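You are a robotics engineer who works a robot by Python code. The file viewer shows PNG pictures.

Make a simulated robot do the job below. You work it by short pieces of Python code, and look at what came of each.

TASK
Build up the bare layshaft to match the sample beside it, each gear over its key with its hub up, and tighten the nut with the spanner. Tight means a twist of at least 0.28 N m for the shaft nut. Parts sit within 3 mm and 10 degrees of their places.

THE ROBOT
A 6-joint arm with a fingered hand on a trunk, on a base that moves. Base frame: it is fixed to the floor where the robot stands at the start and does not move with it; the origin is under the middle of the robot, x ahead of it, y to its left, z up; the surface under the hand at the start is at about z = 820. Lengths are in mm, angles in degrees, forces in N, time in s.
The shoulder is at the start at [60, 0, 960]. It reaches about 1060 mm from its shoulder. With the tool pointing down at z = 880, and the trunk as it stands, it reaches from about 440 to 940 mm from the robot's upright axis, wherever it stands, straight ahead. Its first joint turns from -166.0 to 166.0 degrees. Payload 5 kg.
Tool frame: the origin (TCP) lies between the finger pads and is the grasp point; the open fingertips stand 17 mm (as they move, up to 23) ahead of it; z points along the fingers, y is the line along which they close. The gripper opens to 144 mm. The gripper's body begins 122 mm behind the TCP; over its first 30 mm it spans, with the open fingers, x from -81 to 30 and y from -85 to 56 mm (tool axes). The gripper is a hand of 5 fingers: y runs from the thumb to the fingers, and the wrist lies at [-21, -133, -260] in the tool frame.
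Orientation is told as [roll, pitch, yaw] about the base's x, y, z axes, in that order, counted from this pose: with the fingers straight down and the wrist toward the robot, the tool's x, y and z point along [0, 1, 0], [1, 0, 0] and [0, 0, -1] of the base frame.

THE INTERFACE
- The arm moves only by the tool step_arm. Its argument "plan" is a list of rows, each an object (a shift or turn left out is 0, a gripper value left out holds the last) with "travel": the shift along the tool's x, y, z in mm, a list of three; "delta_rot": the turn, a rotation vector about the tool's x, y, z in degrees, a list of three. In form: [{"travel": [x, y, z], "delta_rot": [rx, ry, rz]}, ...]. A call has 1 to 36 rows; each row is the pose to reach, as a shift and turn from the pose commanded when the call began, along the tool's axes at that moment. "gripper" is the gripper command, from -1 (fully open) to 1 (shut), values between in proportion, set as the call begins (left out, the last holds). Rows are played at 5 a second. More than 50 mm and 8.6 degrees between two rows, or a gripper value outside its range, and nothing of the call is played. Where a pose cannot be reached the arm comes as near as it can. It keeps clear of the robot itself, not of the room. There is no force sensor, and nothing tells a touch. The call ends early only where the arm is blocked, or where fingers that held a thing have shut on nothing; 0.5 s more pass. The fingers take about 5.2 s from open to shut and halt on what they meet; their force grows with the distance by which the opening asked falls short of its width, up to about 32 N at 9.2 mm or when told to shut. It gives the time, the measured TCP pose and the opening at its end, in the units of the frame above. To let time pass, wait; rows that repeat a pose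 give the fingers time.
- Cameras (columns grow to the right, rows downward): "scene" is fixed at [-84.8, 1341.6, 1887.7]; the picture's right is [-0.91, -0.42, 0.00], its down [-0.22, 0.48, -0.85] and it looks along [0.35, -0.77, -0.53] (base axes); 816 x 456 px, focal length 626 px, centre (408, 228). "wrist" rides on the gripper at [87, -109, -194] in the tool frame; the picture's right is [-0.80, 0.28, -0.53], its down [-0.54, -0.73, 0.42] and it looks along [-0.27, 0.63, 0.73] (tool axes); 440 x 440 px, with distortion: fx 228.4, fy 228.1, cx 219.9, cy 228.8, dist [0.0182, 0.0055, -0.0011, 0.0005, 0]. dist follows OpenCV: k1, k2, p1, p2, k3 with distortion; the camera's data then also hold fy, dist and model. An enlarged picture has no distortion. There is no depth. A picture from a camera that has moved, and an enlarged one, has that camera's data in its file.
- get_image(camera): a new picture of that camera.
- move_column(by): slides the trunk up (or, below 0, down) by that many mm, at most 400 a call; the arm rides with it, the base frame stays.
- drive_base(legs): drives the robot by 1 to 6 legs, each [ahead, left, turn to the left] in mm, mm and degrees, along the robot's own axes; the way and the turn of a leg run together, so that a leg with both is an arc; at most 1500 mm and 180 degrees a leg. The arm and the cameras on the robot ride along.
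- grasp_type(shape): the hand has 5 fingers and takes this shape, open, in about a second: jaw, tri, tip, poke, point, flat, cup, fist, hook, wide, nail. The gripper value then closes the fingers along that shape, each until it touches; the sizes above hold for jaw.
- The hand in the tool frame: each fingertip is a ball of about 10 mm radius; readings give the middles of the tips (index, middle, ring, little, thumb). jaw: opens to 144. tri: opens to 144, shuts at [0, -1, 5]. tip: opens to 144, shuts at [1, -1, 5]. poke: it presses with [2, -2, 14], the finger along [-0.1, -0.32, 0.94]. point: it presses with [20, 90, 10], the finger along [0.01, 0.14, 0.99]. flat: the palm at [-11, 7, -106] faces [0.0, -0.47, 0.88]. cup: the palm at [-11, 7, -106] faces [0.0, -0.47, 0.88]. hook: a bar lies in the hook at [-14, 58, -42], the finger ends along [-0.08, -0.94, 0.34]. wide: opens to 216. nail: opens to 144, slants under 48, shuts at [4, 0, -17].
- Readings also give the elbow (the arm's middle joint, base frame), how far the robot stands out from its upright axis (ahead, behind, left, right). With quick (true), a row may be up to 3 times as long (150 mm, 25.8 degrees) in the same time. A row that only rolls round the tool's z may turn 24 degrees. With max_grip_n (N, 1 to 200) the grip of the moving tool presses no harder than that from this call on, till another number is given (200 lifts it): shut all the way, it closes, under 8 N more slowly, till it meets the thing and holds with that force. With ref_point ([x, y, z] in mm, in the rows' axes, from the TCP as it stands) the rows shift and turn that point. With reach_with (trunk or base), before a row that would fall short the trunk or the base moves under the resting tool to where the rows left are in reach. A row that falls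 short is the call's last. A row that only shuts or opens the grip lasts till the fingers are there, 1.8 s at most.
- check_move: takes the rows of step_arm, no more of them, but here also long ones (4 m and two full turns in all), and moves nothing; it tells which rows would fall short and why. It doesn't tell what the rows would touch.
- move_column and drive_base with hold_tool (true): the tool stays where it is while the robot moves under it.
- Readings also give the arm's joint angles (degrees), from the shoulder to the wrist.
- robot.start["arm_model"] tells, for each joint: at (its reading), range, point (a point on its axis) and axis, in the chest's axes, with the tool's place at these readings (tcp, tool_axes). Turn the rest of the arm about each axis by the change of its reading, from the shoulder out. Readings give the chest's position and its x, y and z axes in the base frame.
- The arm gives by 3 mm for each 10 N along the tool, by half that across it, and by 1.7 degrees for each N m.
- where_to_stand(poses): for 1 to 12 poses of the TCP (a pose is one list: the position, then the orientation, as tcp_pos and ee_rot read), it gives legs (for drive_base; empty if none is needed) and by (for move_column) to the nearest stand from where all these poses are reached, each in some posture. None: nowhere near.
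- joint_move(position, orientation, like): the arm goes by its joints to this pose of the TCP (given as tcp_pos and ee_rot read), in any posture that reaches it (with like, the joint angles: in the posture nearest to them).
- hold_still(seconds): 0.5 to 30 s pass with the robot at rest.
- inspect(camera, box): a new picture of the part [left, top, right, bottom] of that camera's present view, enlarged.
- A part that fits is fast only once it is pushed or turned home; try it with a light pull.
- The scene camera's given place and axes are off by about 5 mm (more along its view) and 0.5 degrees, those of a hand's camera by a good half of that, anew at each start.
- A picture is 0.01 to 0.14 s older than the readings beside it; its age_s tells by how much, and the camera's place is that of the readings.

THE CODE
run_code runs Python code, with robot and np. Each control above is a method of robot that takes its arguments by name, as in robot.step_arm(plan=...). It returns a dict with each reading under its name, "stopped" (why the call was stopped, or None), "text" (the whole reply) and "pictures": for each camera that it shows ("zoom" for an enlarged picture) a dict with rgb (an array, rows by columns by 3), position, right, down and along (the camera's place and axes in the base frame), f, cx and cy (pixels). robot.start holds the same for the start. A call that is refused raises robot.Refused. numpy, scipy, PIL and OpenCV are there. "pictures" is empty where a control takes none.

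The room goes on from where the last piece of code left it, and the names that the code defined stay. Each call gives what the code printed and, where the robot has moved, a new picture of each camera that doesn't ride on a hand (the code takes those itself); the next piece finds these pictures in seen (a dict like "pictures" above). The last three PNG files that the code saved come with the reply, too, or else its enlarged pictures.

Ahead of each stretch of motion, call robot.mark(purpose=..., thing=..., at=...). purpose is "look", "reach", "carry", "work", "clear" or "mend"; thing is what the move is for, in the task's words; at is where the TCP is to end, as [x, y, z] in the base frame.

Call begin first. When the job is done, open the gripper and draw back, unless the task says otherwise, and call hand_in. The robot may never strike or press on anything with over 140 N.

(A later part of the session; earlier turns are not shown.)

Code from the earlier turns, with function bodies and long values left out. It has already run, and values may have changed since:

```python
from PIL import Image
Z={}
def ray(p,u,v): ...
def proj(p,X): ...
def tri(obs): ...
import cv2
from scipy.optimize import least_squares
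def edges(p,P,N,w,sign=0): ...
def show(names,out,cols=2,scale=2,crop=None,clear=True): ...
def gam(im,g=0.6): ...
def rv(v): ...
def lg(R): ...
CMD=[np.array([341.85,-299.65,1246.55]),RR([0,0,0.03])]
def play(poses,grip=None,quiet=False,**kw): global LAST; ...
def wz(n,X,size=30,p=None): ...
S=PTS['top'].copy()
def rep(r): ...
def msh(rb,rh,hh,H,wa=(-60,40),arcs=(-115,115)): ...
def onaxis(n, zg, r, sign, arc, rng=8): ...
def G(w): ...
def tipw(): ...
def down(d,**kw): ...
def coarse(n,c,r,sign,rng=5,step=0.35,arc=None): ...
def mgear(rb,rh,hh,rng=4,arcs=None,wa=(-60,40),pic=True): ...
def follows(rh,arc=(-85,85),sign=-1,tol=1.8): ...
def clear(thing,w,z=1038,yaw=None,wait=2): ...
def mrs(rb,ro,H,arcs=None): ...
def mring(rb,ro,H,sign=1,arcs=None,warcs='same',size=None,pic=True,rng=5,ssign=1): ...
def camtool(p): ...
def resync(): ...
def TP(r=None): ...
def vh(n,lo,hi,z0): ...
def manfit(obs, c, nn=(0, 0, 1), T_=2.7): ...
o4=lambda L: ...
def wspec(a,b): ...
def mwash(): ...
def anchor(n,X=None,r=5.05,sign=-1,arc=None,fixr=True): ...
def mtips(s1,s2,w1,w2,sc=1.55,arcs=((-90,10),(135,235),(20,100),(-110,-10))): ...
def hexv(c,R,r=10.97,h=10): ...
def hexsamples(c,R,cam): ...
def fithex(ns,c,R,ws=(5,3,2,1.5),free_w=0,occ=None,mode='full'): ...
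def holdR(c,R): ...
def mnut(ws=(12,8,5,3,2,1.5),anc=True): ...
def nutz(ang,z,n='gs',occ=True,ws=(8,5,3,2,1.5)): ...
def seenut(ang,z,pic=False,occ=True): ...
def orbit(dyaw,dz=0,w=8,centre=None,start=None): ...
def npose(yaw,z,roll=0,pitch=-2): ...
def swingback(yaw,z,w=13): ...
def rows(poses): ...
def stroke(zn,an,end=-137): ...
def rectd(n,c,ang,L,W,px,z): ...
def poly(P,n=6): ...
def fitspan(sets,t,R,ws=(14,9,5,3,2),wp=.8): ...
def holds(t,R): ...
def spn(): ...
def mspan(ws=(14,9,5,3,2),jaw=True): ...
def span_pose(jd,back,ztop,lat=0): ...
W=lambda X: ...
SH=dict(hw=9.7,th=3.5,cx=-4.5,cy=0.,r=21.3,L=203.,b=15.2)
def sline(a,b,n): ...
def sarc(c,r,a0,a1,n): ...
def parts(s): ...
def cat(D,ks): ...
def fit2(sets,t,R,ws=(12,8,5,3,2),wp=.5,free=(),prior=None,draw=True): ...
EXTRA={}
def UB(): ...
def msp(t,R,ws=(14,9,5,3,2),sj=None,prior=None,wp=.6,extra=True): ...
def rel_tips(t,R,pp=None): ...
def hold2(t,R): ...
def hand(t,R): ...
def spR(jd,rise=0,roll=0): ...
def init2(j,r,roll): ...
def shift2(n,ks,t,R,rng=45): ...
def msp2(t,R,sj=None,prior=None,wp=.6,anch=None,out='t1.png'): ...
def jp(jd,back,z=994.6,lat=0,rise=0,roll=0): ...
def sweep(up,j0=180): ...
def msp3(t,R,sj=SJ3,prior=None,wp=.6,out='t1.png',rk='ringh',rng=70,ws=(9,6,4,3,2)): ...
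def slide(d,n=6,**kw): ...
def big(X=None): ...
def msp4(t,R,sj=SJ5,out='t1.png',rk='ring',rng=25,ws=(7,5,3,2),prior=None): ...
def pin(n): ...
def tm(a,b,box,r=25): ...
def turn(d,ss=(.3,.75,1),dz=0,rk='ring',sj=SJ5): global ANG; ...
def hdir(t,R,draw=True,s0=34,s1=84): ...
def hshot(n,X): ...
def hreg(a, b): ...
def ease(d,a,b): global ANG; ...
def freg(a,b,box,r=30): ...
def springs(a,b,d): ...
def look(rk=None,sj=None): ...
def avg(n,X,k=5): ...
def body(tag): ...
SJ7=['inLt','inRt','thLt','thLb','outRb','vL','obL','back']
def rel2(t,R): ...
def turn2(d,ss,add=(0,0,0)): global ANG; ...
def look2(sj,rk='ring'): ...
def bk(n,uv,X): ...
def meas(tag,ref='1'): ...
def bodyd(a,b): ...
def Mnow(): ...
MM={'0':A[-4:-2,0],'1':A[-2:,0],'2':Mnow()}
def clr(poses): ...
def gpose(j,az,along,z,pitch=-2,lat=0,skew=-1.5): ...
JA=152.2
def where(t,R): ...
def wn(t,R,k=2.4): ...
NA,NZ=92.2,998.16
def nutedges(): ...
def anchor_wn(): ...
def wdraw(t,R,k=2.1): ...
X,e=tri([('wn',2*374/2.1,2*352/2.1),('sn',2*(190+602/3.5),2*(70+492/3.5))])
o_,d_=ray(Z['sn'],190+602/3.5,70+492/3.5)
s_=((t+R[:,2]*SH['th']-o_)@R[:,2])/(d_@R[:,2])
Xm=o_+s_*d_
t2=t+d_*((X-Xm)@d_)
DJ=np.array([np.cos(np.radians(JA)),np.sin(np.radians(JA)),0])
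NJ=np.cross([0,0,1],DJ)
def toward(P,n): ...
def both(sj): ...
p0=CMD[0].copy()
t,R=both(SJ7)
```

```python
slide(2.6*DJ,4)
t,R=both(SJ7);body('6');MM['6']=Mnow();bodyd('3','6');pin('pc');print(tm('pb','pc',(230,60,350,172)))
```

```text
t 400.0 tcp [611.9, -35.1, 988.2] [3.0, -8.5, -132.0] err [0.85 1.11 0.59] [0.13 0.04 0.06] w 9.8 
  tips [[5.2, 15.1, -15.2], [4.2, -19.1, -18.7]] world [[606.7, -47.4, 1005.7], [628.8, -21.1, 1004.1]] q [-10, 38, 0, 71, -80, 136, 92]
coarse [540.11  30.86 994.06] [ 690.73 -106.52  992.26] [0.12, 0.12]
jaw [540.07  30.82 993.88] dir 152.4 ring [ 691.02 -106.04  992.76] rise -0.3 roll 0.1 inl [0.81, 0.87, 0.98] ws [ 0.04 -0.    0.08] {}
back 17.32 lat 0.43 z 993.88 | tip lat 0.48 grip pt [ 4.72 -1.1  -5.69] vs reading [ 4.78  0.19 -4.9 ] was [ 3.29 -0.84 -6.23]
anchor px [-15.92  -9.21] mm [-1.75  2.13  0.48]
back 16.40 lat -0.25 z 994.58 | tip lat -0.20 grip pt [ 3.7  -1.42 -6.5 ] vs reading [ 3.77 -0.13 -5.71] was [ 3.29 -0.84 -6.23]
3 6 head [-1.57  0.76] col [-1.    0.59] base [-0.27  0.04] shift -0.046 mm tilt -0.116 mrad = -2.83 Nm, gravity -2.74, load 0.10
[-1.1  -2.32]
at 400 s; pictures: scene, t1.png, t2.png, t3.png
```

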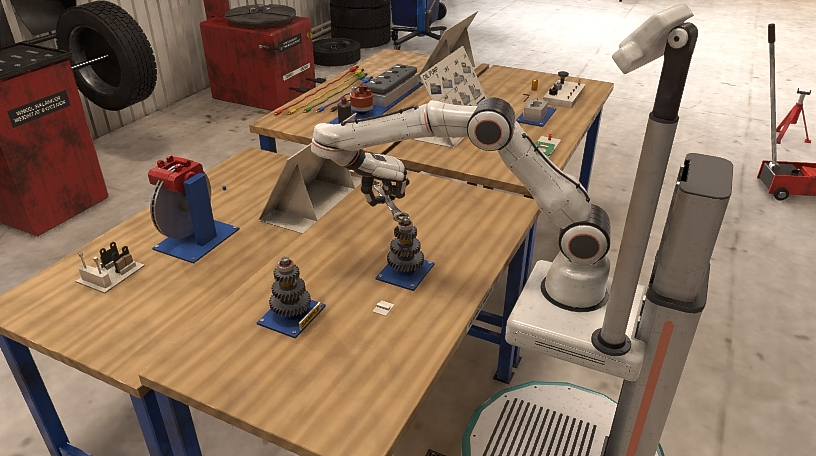

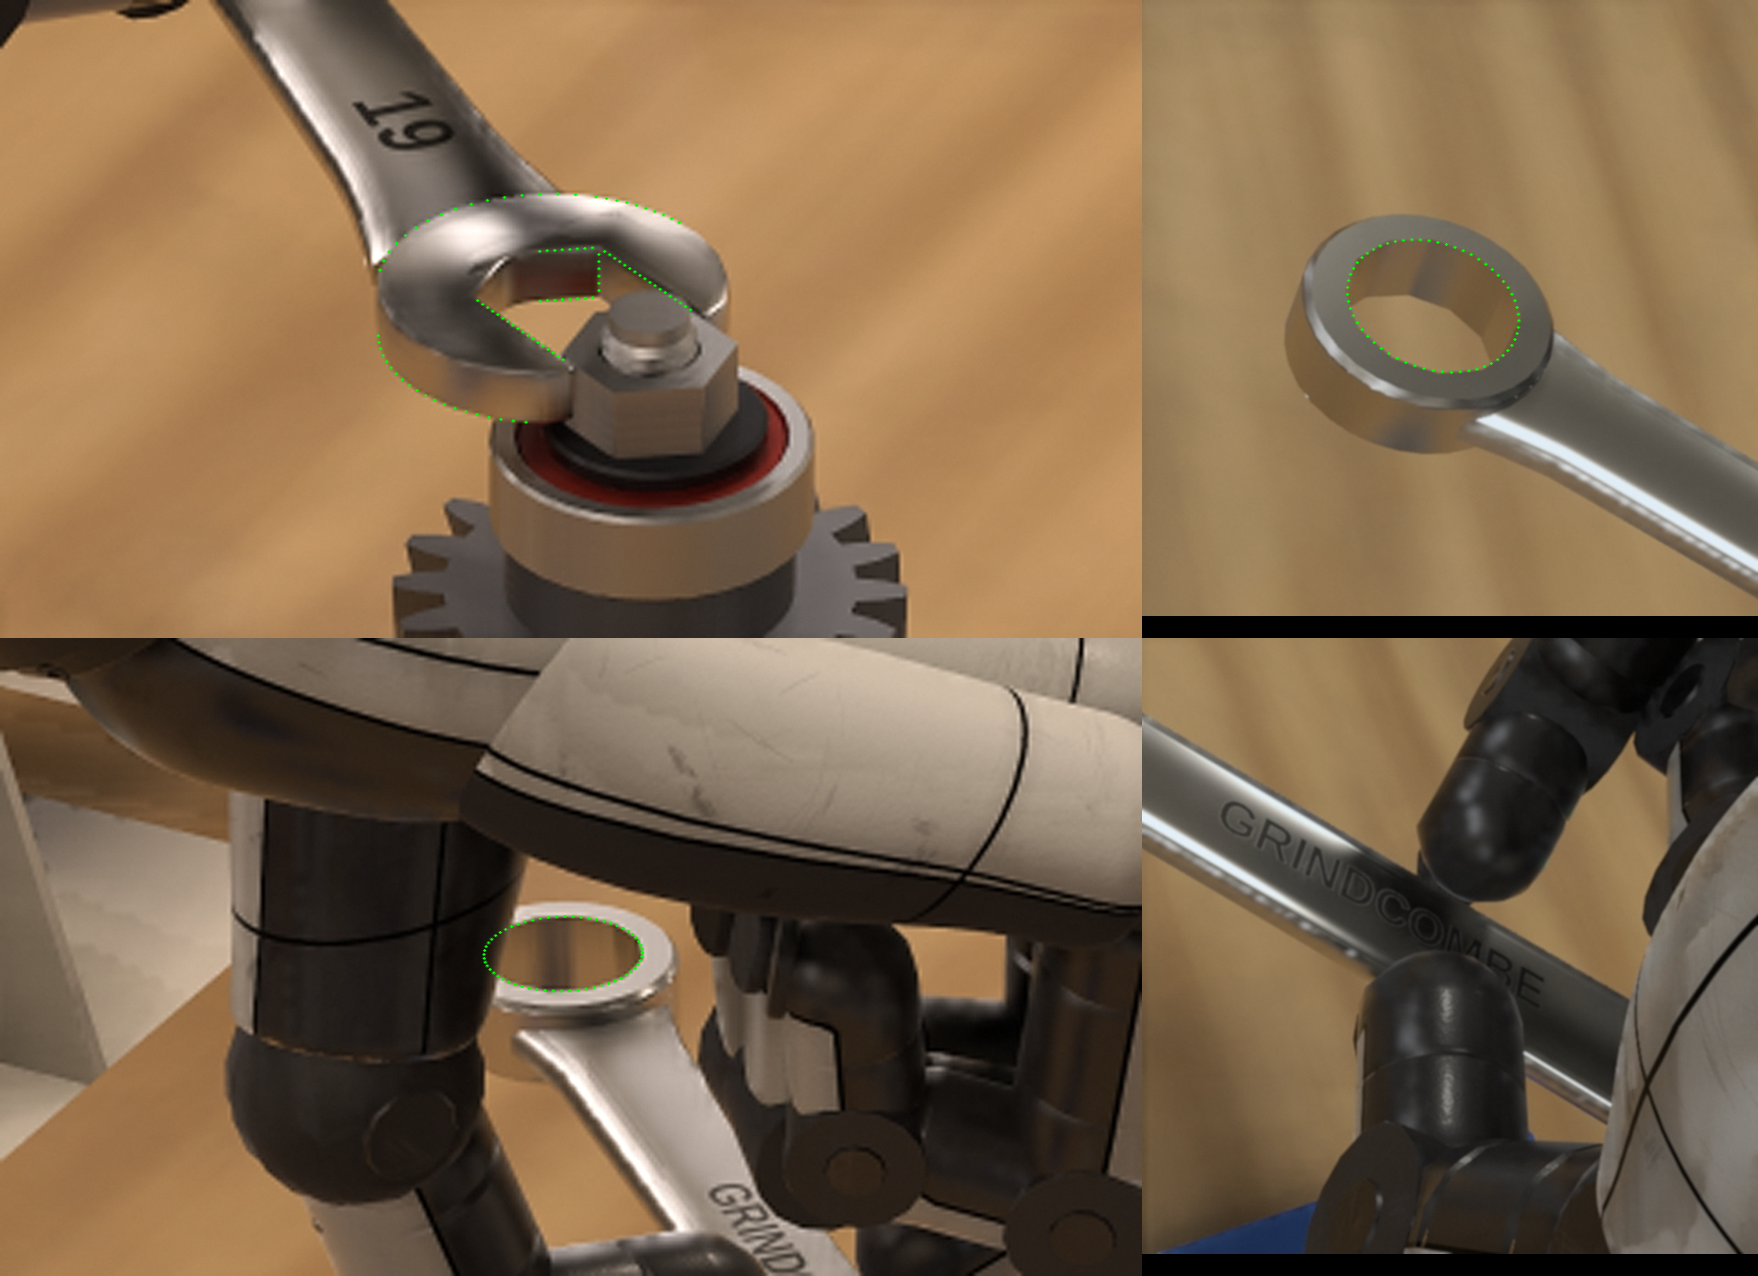

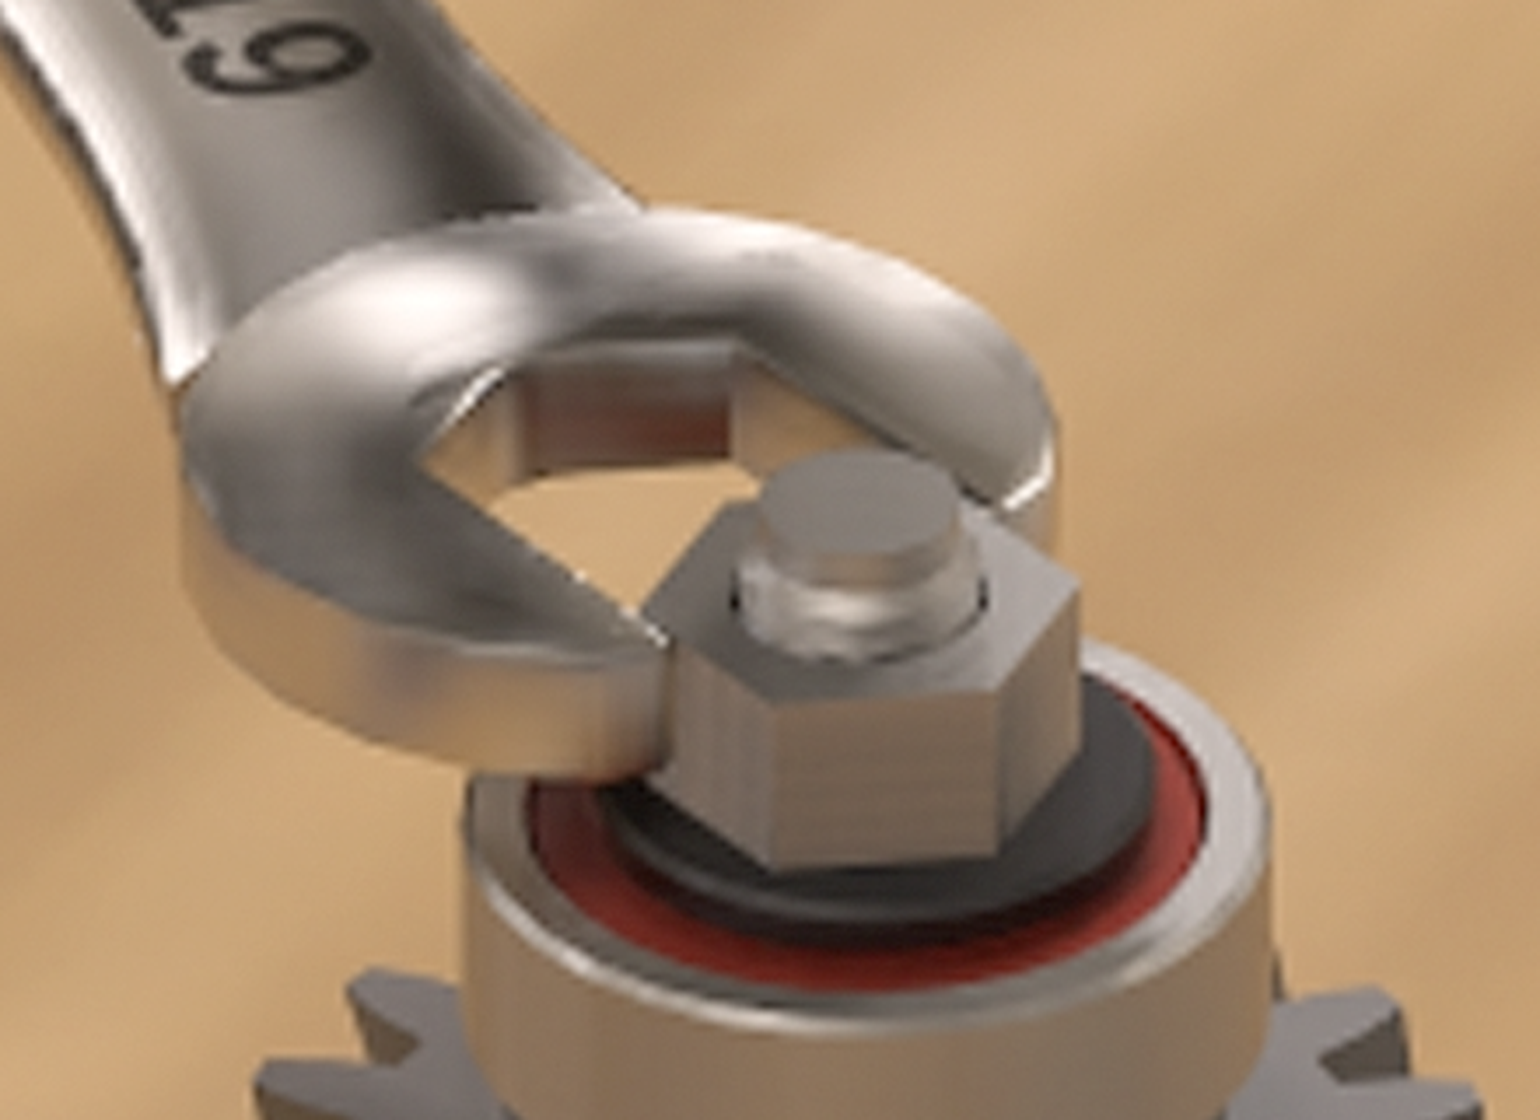

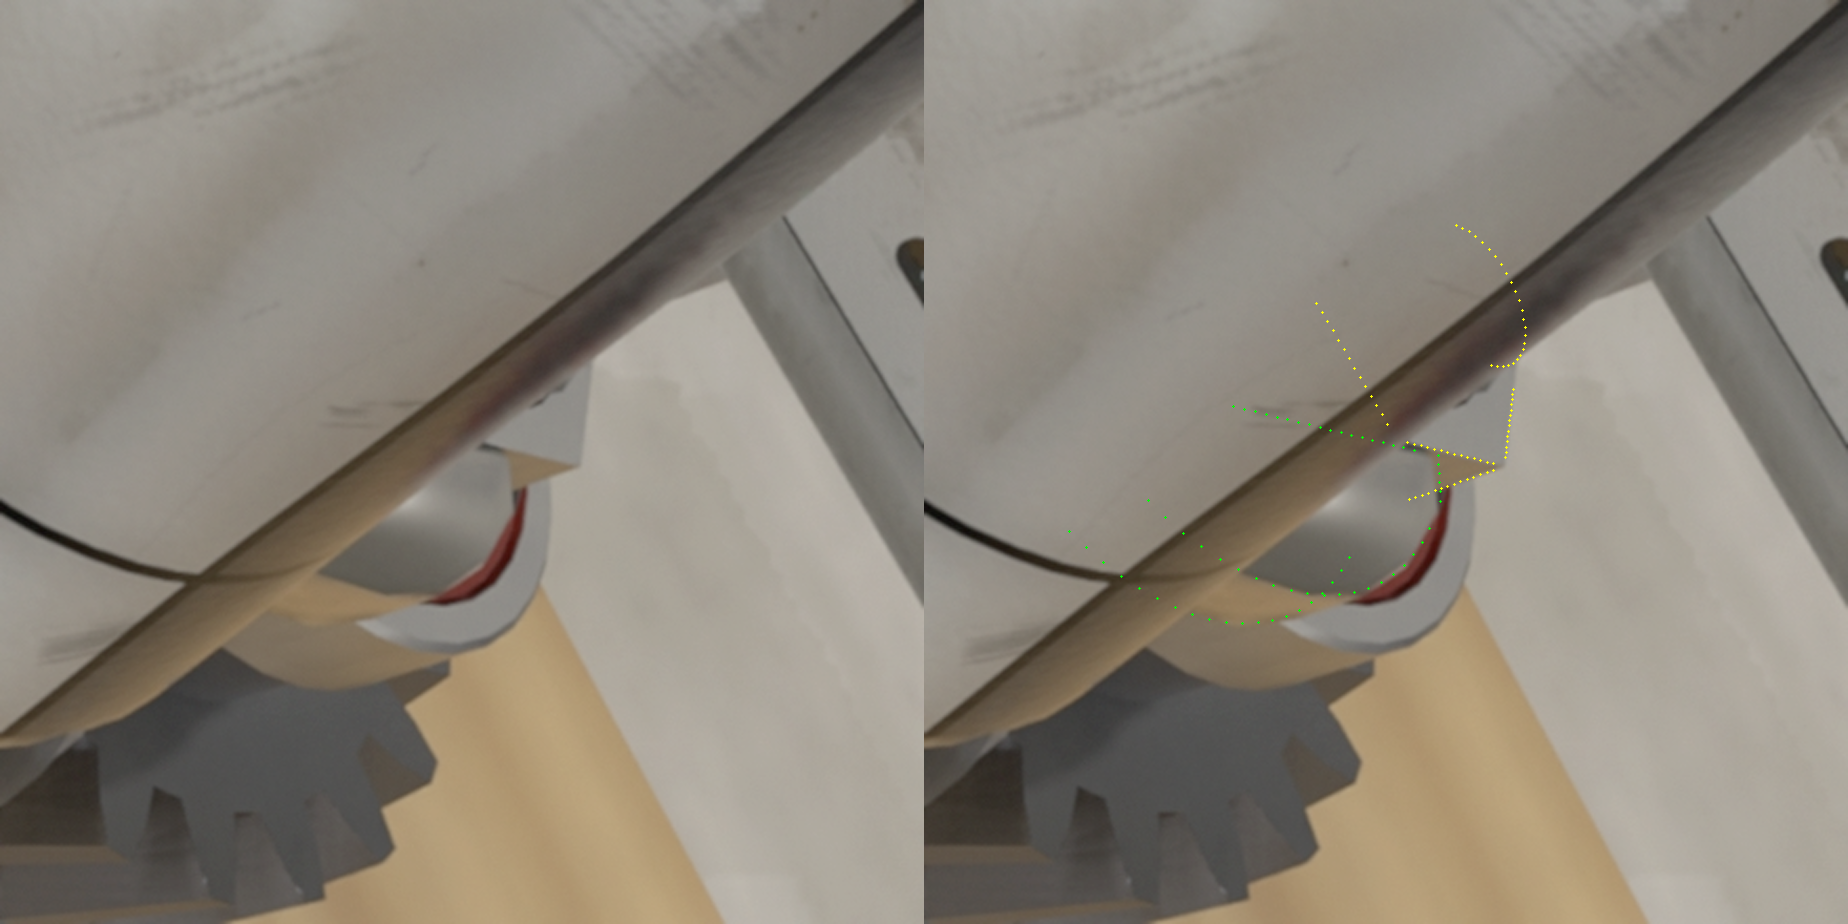

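```python
hold2(t+.4*d_,R)
slide(15.3*DJ,9)
body('7');MM['7']=Mnow();bodyd('3','7')
LAST=robot.hold_still(seconds=.8)
body('8');MM['8']=Mnow();bodyd('3','8')
SJ9=['inRt','outRb','obL','back','ofR']
t,R=msp4(*spn(),sj=SJ9);where(t,R);big();pin('pc');show(['pb','pc'],'t3.png',2,1.45);print(seenut(92.2,998.16))
```

```text
t 402.0 tcp [598.8, -27.3, 986.6] [3.0, -8.5, -132.0] err [ 1.29  1.77 -1.01] [0.13 0.04 0.06] w 9.8 
  tips [[5.2, 15.1, -15.2], [4.6, -19.2, -16.8]] world [[593.6, -39.6, 1004.1], [615.9, -13.8, 1000.6]] q [-11, 35, 0, 74, -79, 135, 95]
3 7 head [-1.94  0.69] col [-1.26  0.48] base [-0.34  0.13] shift -0.056 mm tilt -0.145 mrad = -3.54 Nm, gravity -1.98, load 1.57
3 8 head [-1.56  0.82] col [-1.    0.63] base [-0.28  0.04] shift -0.048 mm tilt -0.114 mrad = -2.78 Nm, gravity -1.91, load 0.87
jaw [526.32  38.51 993.86] dir 152.4 ring [677.36 -98.23 992.32] rise -0.4 roll -0.0 inl [0.95, 0.97, 0.78] ws [ 0.95  0.22 -0.42] {}
back 1.57 lat 0.04 z 993.86 grip shift [ 0.17 -0.14  0.72]
back 1.57 lat 0.04 z 993.86 | tip lat 0.10 grip pt [ 4.17 -1.47 -5.54] vs reading [ 4.38  0.77 -6.31] was [ 4.   -1.33 -6.26]
nut top [524.95  39.27 998.13] lean [-0.  0.] vertex 92.5 inl [0.66] wshift [0. 0. 0.]
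(np.float64(998.1251488172594), np.float64(92.45619013675457))
at 403 s; pictures: scene, t1.png, t2.png, t3.png
```

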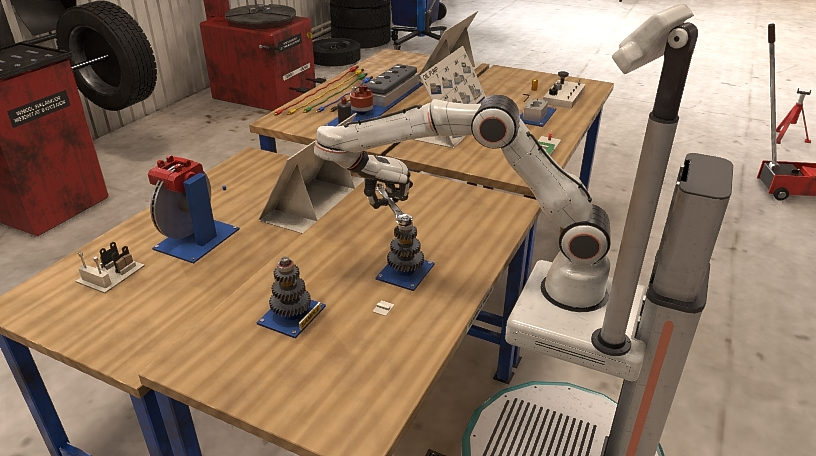

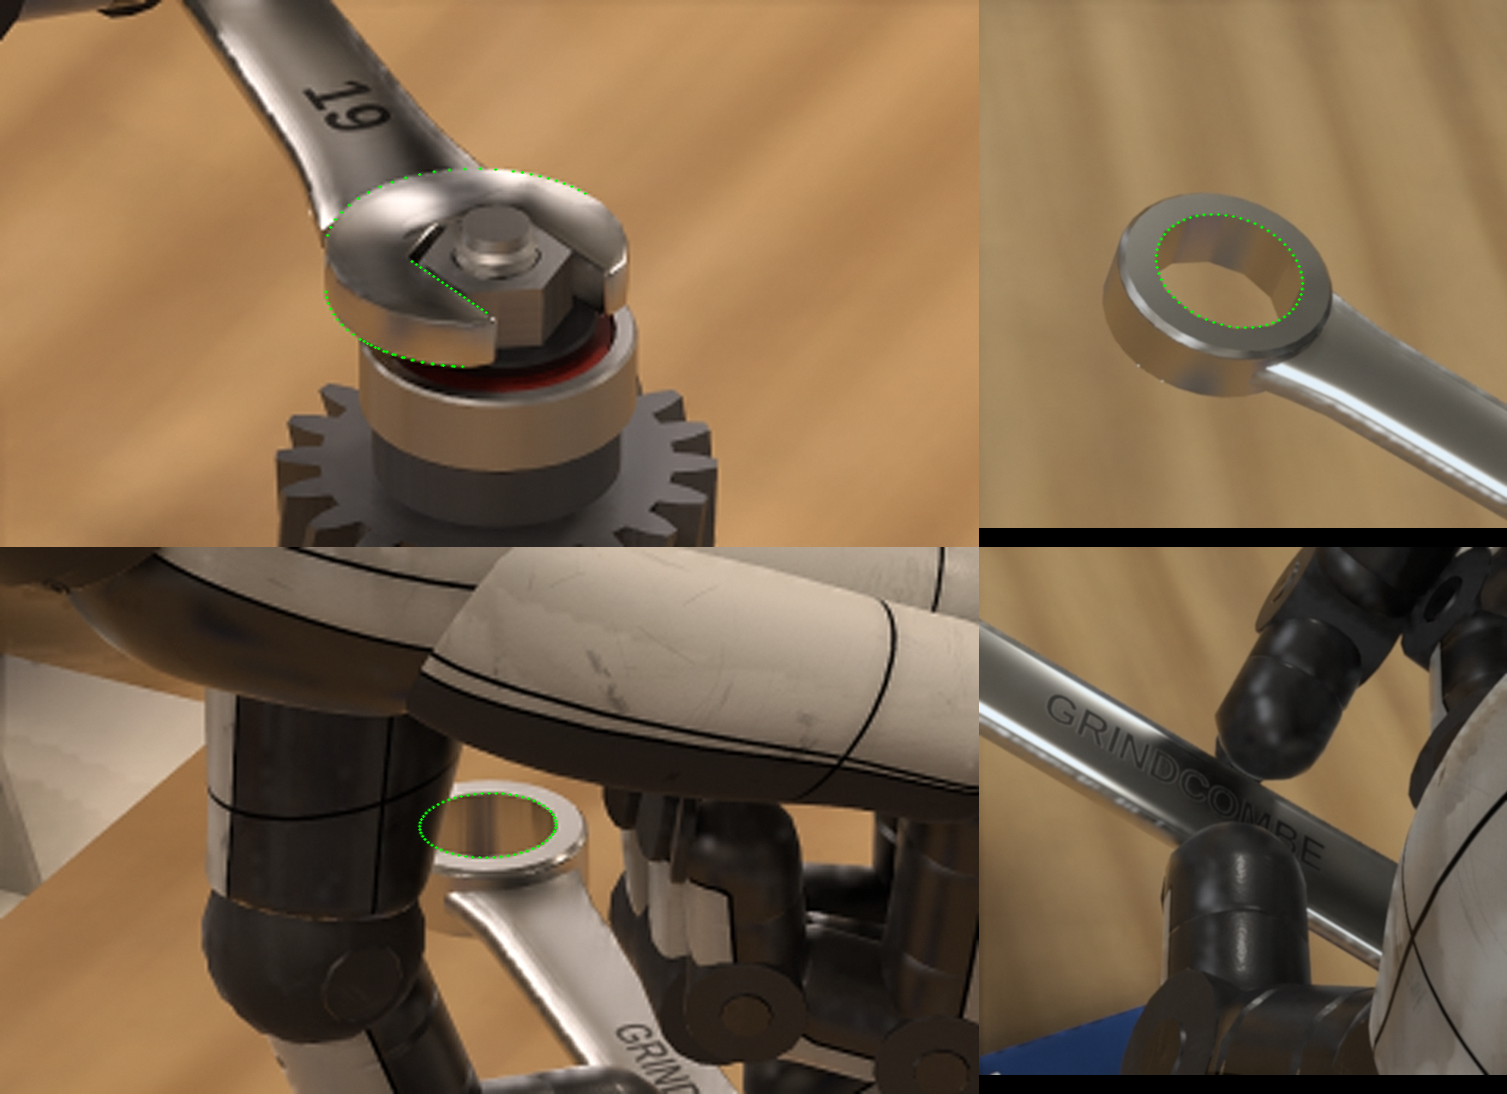

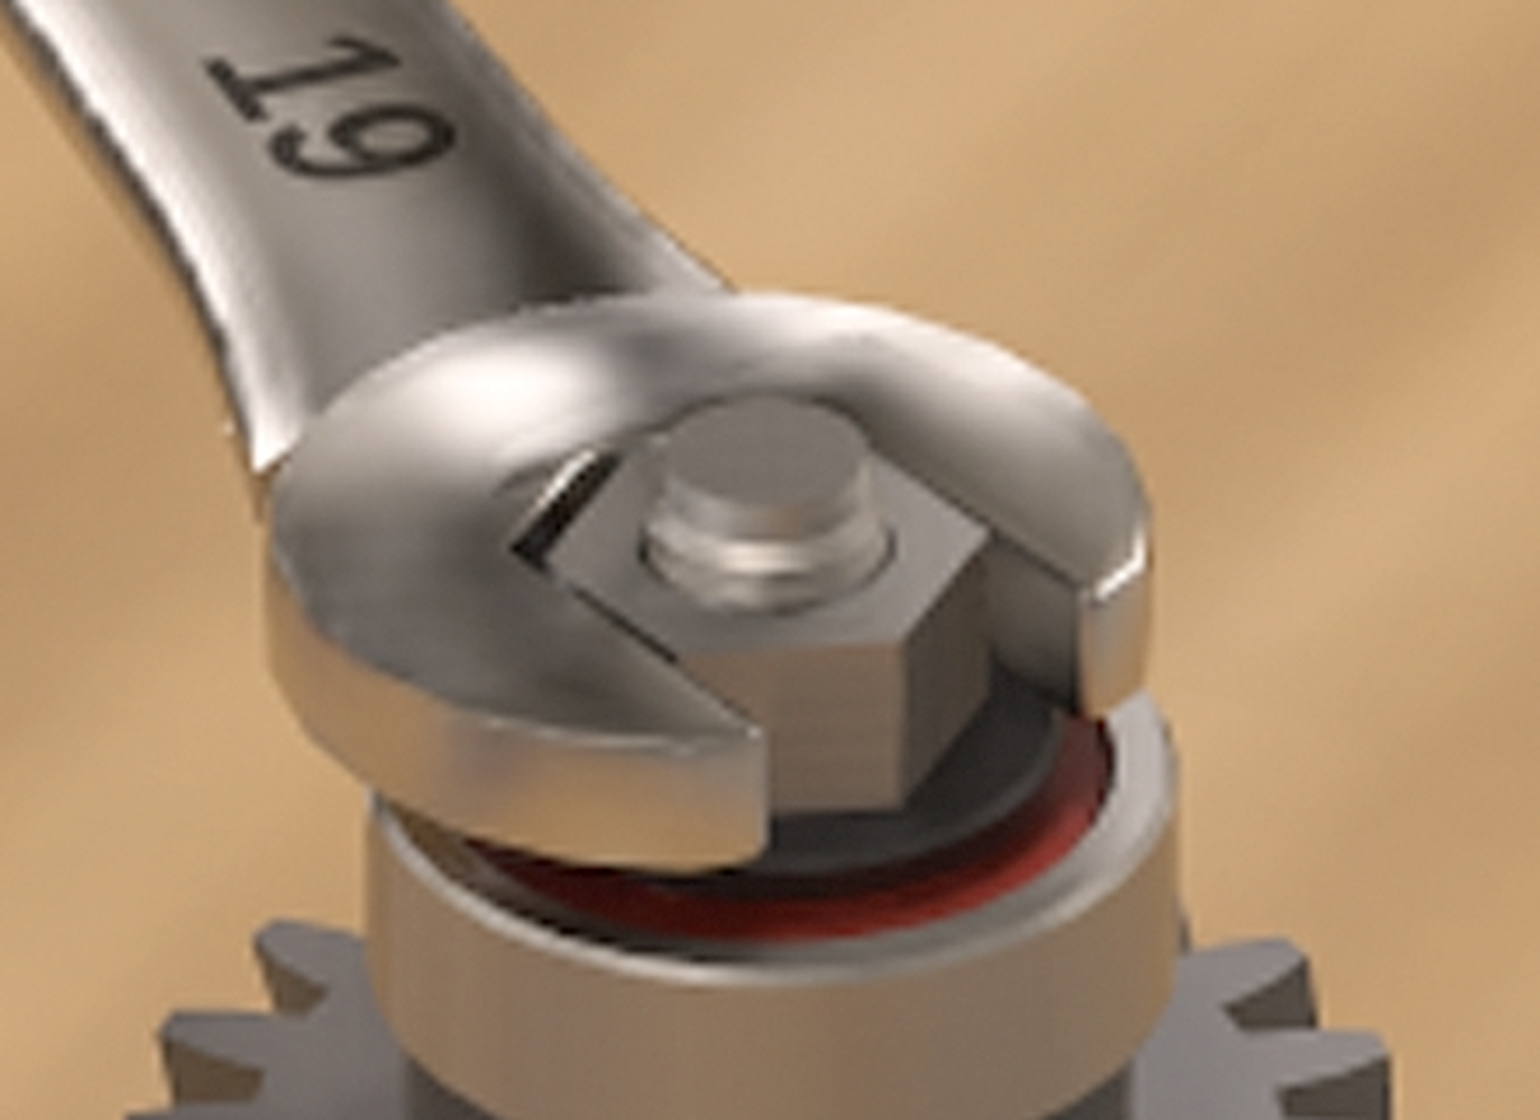

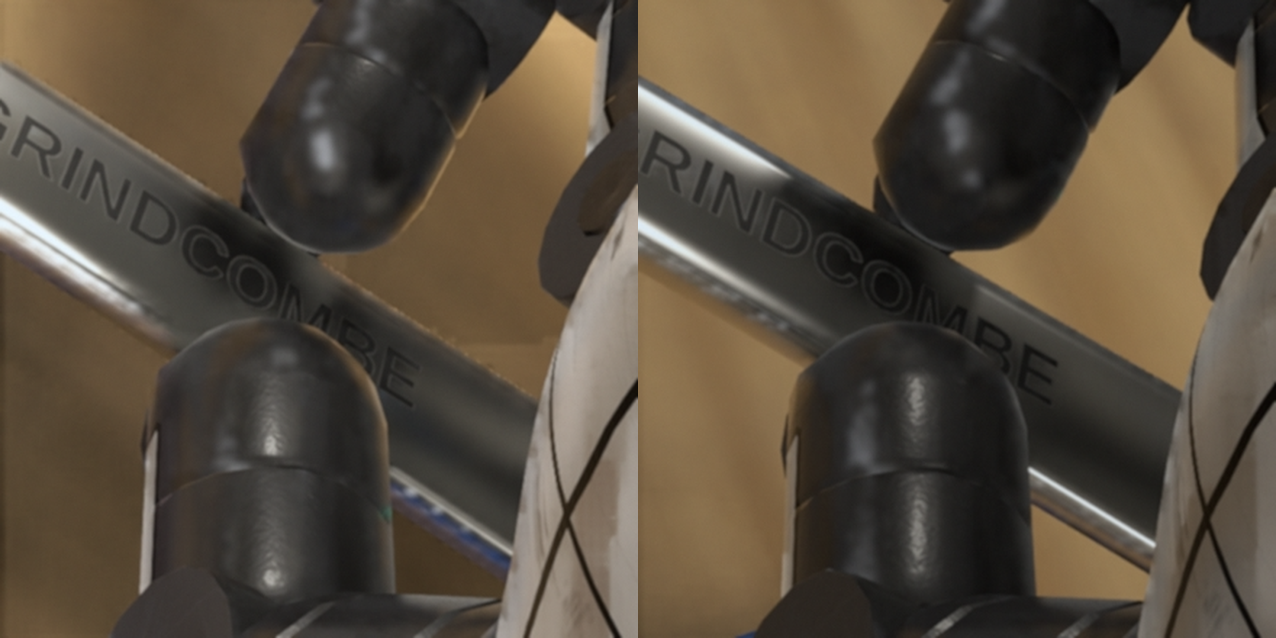

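```python
hold2(t,R);Z['pb']=dict(Z['pc']);J0=152.4;ANG=0;CEN=S[:2]+np.array([-.5,-1.]);C=np.r_[CEN,0]
robot.mark(purpose='work',thing='shaft nut',at=list(map(float,C+rv([0,0,-40])@(CMD[0]-C))))
def step(d,tag,sj,rk='ring',add=(0,0,0),ss=(.08,.25,.48,.72,.9,.98,1)):
    global LAST
    turn2(d,ss,add=add)
    body(tag);MM[tag]=Mnow();bodyd('8',tag)
    LAST=robot.hold_still(seconds=.6)
    body(tag+'h');MM[tag+'h']=Mnow();bodyd('8',tag+'h')
    seenut((J0-ANG+2)%60+60,998.1)
    return look2(sj,rk)
t,R=step(12,'a',SJ9)
```

```text
t 404.4 tcp [584.5, -40.9, 987.9] [3.1, -8.4, -144.1] err [2.59 1.89 0.29] [ 0.11 -0.13 -0.03] w 9.3 
  tips [[4.8, 14.1, -15.3], [2.8, -19.6, -17.4]] world [[577.4, -51.0, 1005.3], [603.4, -29.5, 1002.4]] q [-8, 37, 0, 72, -80, 143, 96]
8 a head [-5.34 -0.91] col [-3.52 -1.15] base [-0.54 -0.01] shift -0.041 mm tilt -0.485 mrad = -11.83 Nm, gravity 0.22, load 12.05
8 ah head [-5.28 -0.85] col [-3.36 -1.08] base [-0.31  0.  ] shift 0.026 mm tilt -0.521 mrad = -12.71 Nm, gravity 0.22, load 12.93
nut top [524.95  39.27 998.17] lean [-0.  0.] vertex 85.1 inl [0.57] wshift [0. 0. 0.]
jaw [525.96  38.54 993.59] dir 141.7 ring [ 648.92 -123.93  993.14] rise -0.1 roll -0.3 inl [0.89, 0.88, 0.4] ws [-0.14  0.12  0.14] {}
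back 1.25 lat -0.05 z 993.59 grip shift [-0.55 -2.15 -0.64]
ANG 12 lag 1.32 tool err [ 0.05 -2.99 -0.74] index px [-1.96  4.05] [0.0019, 0.0006, 1.0]
at 405 s; pictures: scene, t1.png, t2.png, t3.png
```

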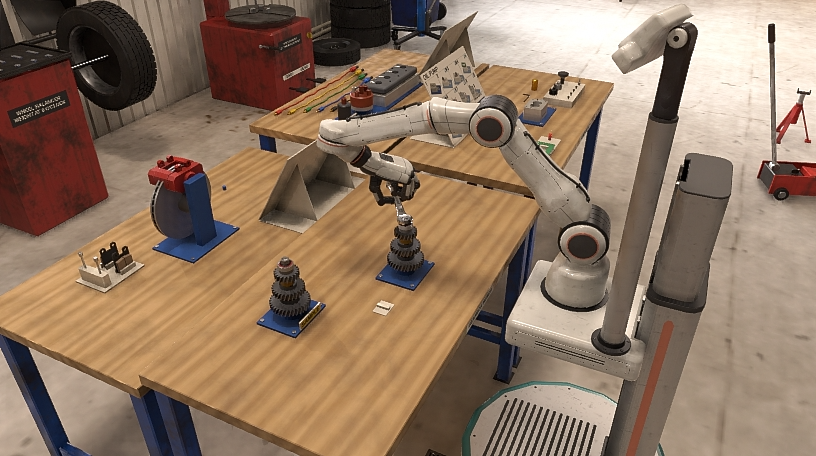

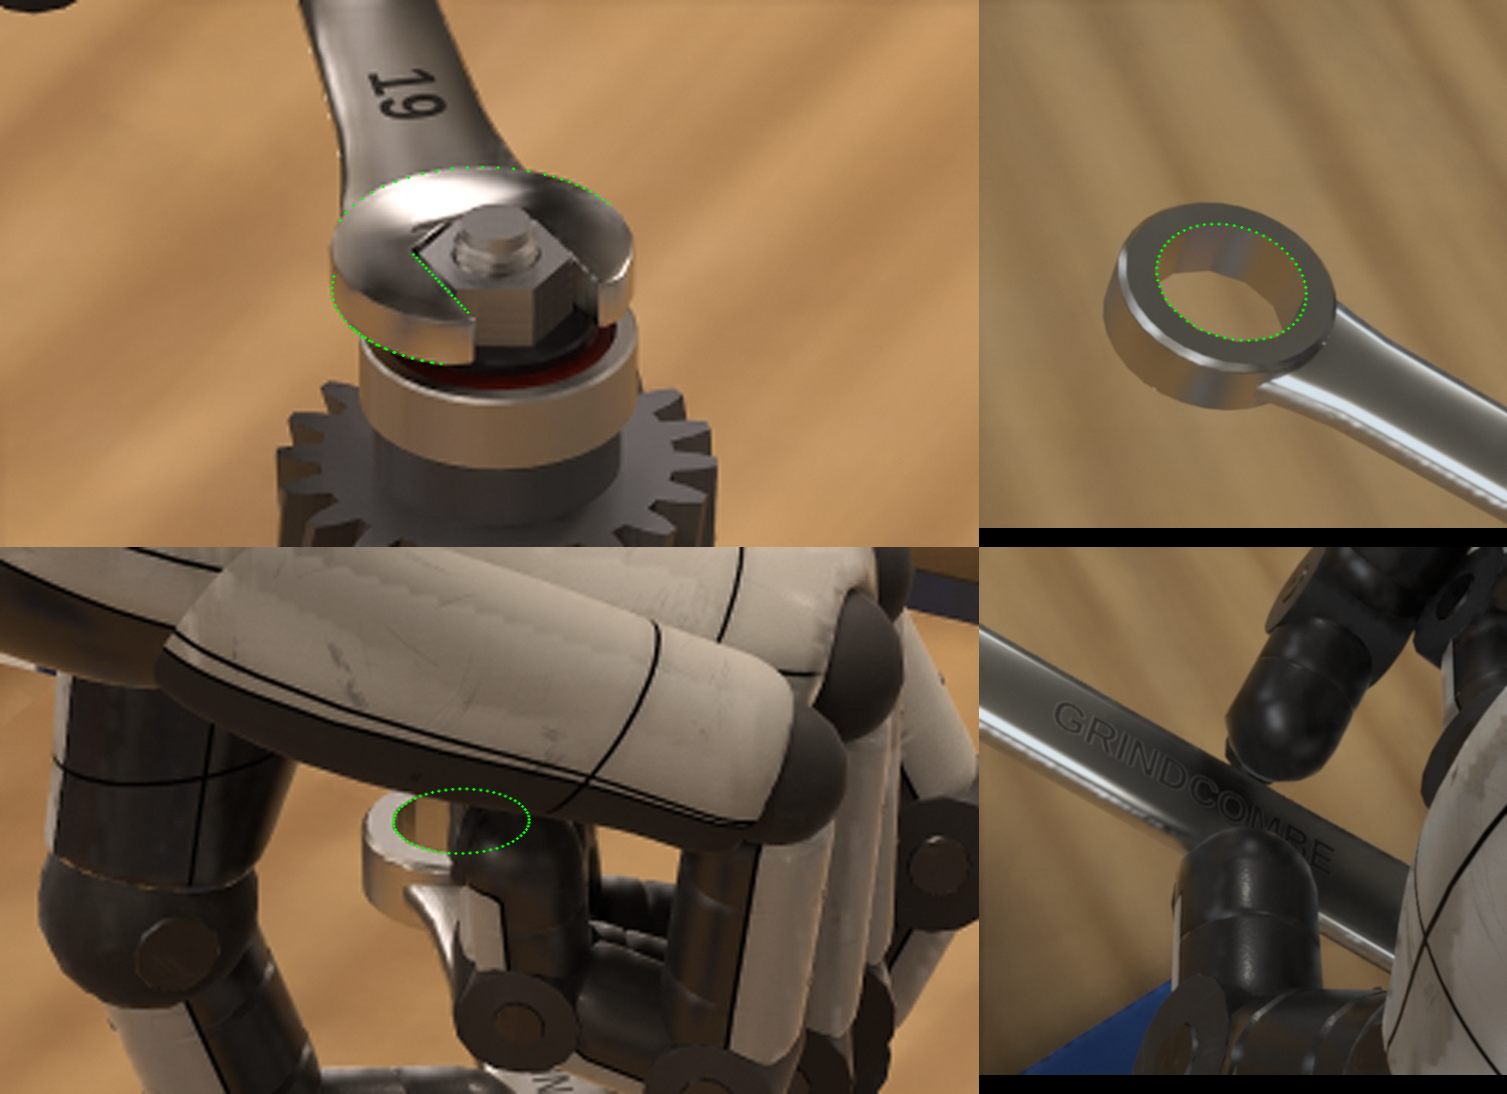

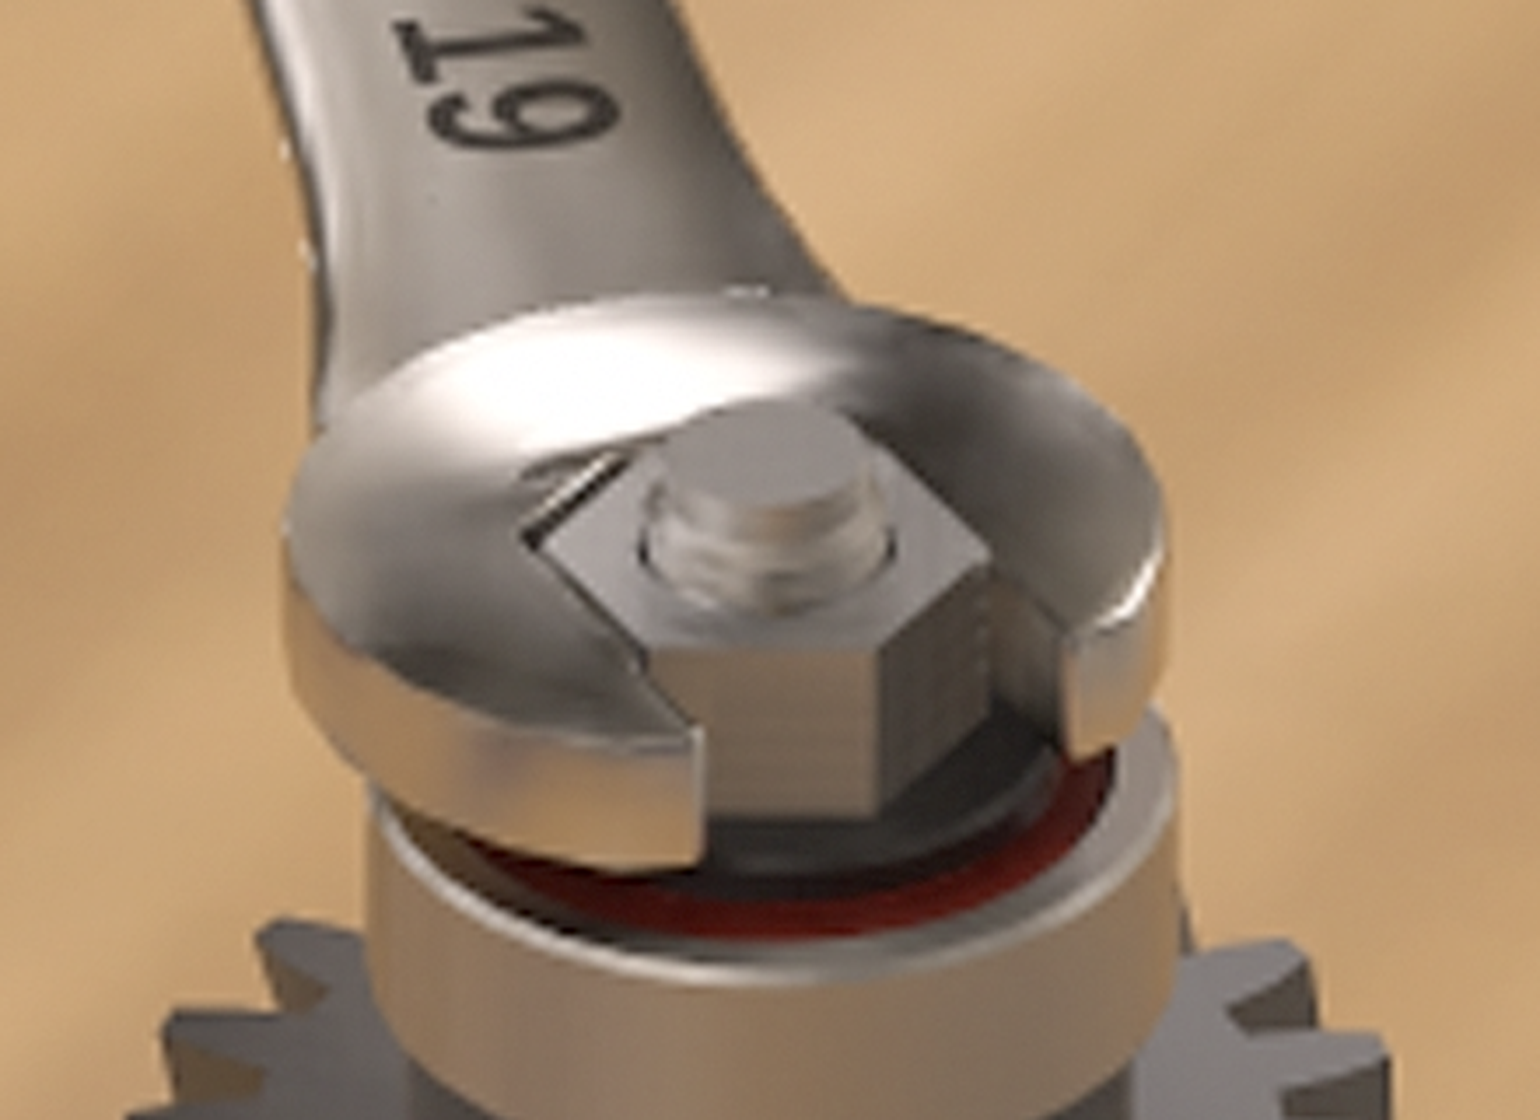

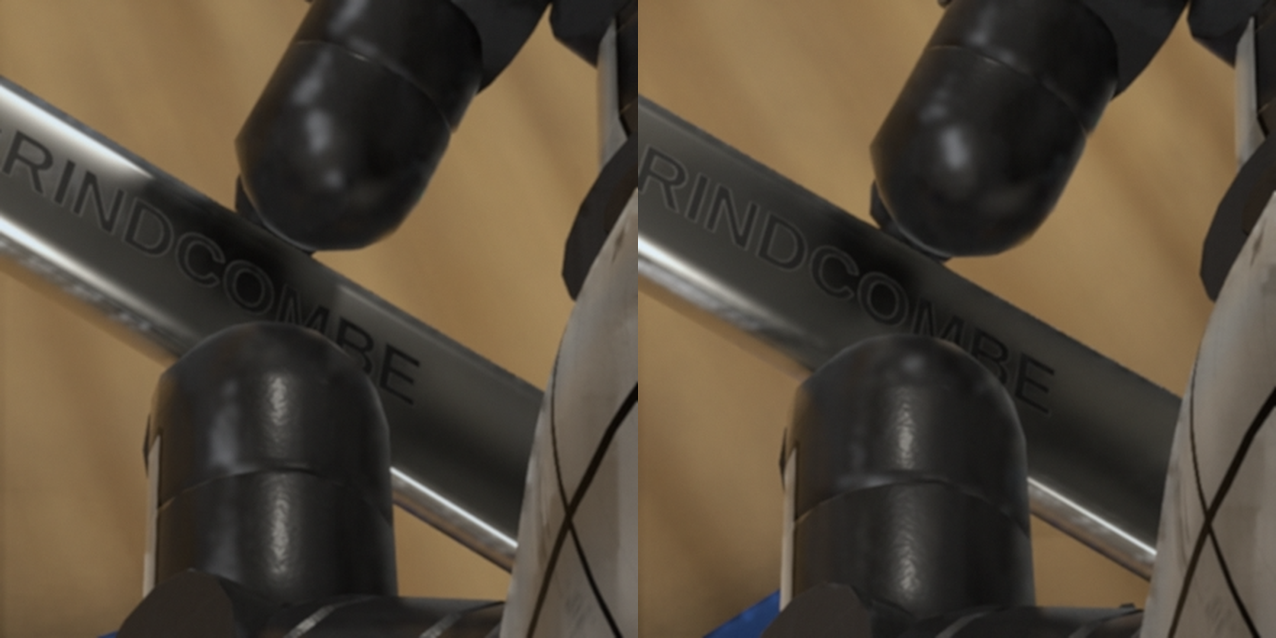

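```python
turn2(-4.5,(.1,.28,.5,.72,.9,1))
body('b');MM['b']=Mnow();bodyd('8','b')
print(seenut(85.5,998.1))
t,R=look2(SJ9,'ring')
```

```text
t 406.7 tcp [588.4, -37.4, 986.3] [3.0, -8.6, -139.8] err [ 0.3   0.63 -1.31] [ 0.07  0.1  -0.24] w 9.3 
  tips [[4.8, 14.1, -15.3], [2.8, -19.6, -17.4]] world [[582.1, -47.9, 1003.8], [606.4, -24.6, 1000.7]] q [-9, 36, 0, 73, -80, 140, 95]
8 b head [ 0.66 -0.21] col [ 0.38 -0.18] base [0.13 0.04] shift 0.022 mm tilt 0.044 mrad = 1.08 Nm, gravity -0.02, load -1.11
nut top [524.95  39.27 998.03] lean [0. 0.] vertex 85.8 inl [0.62] wshift [0. 0. 0.]
(np.float64(998.03153609155), np.float64(85.77198806386099))
jaw [525.92  38.65 993.19] dir 145.2 ring [ 658.58 -115.99  991.57] rise -0.5 roll -2.2 inl [0.86, 0.88, 0.73] ws [-0.18 -1.08  0.78] {}
back 1.15 lat -0.04 z 993.19 grip shift [-0.6  -0.53  0.6 ]
ANG 7.5 lag 0.32 tool err [-0.35 -0.83  1.19] index px [0.21 4.26] [0.0014, 0.0006, 1.0]
at 407 s; pictures: scene, t1.png, t2.png, t3.png
```

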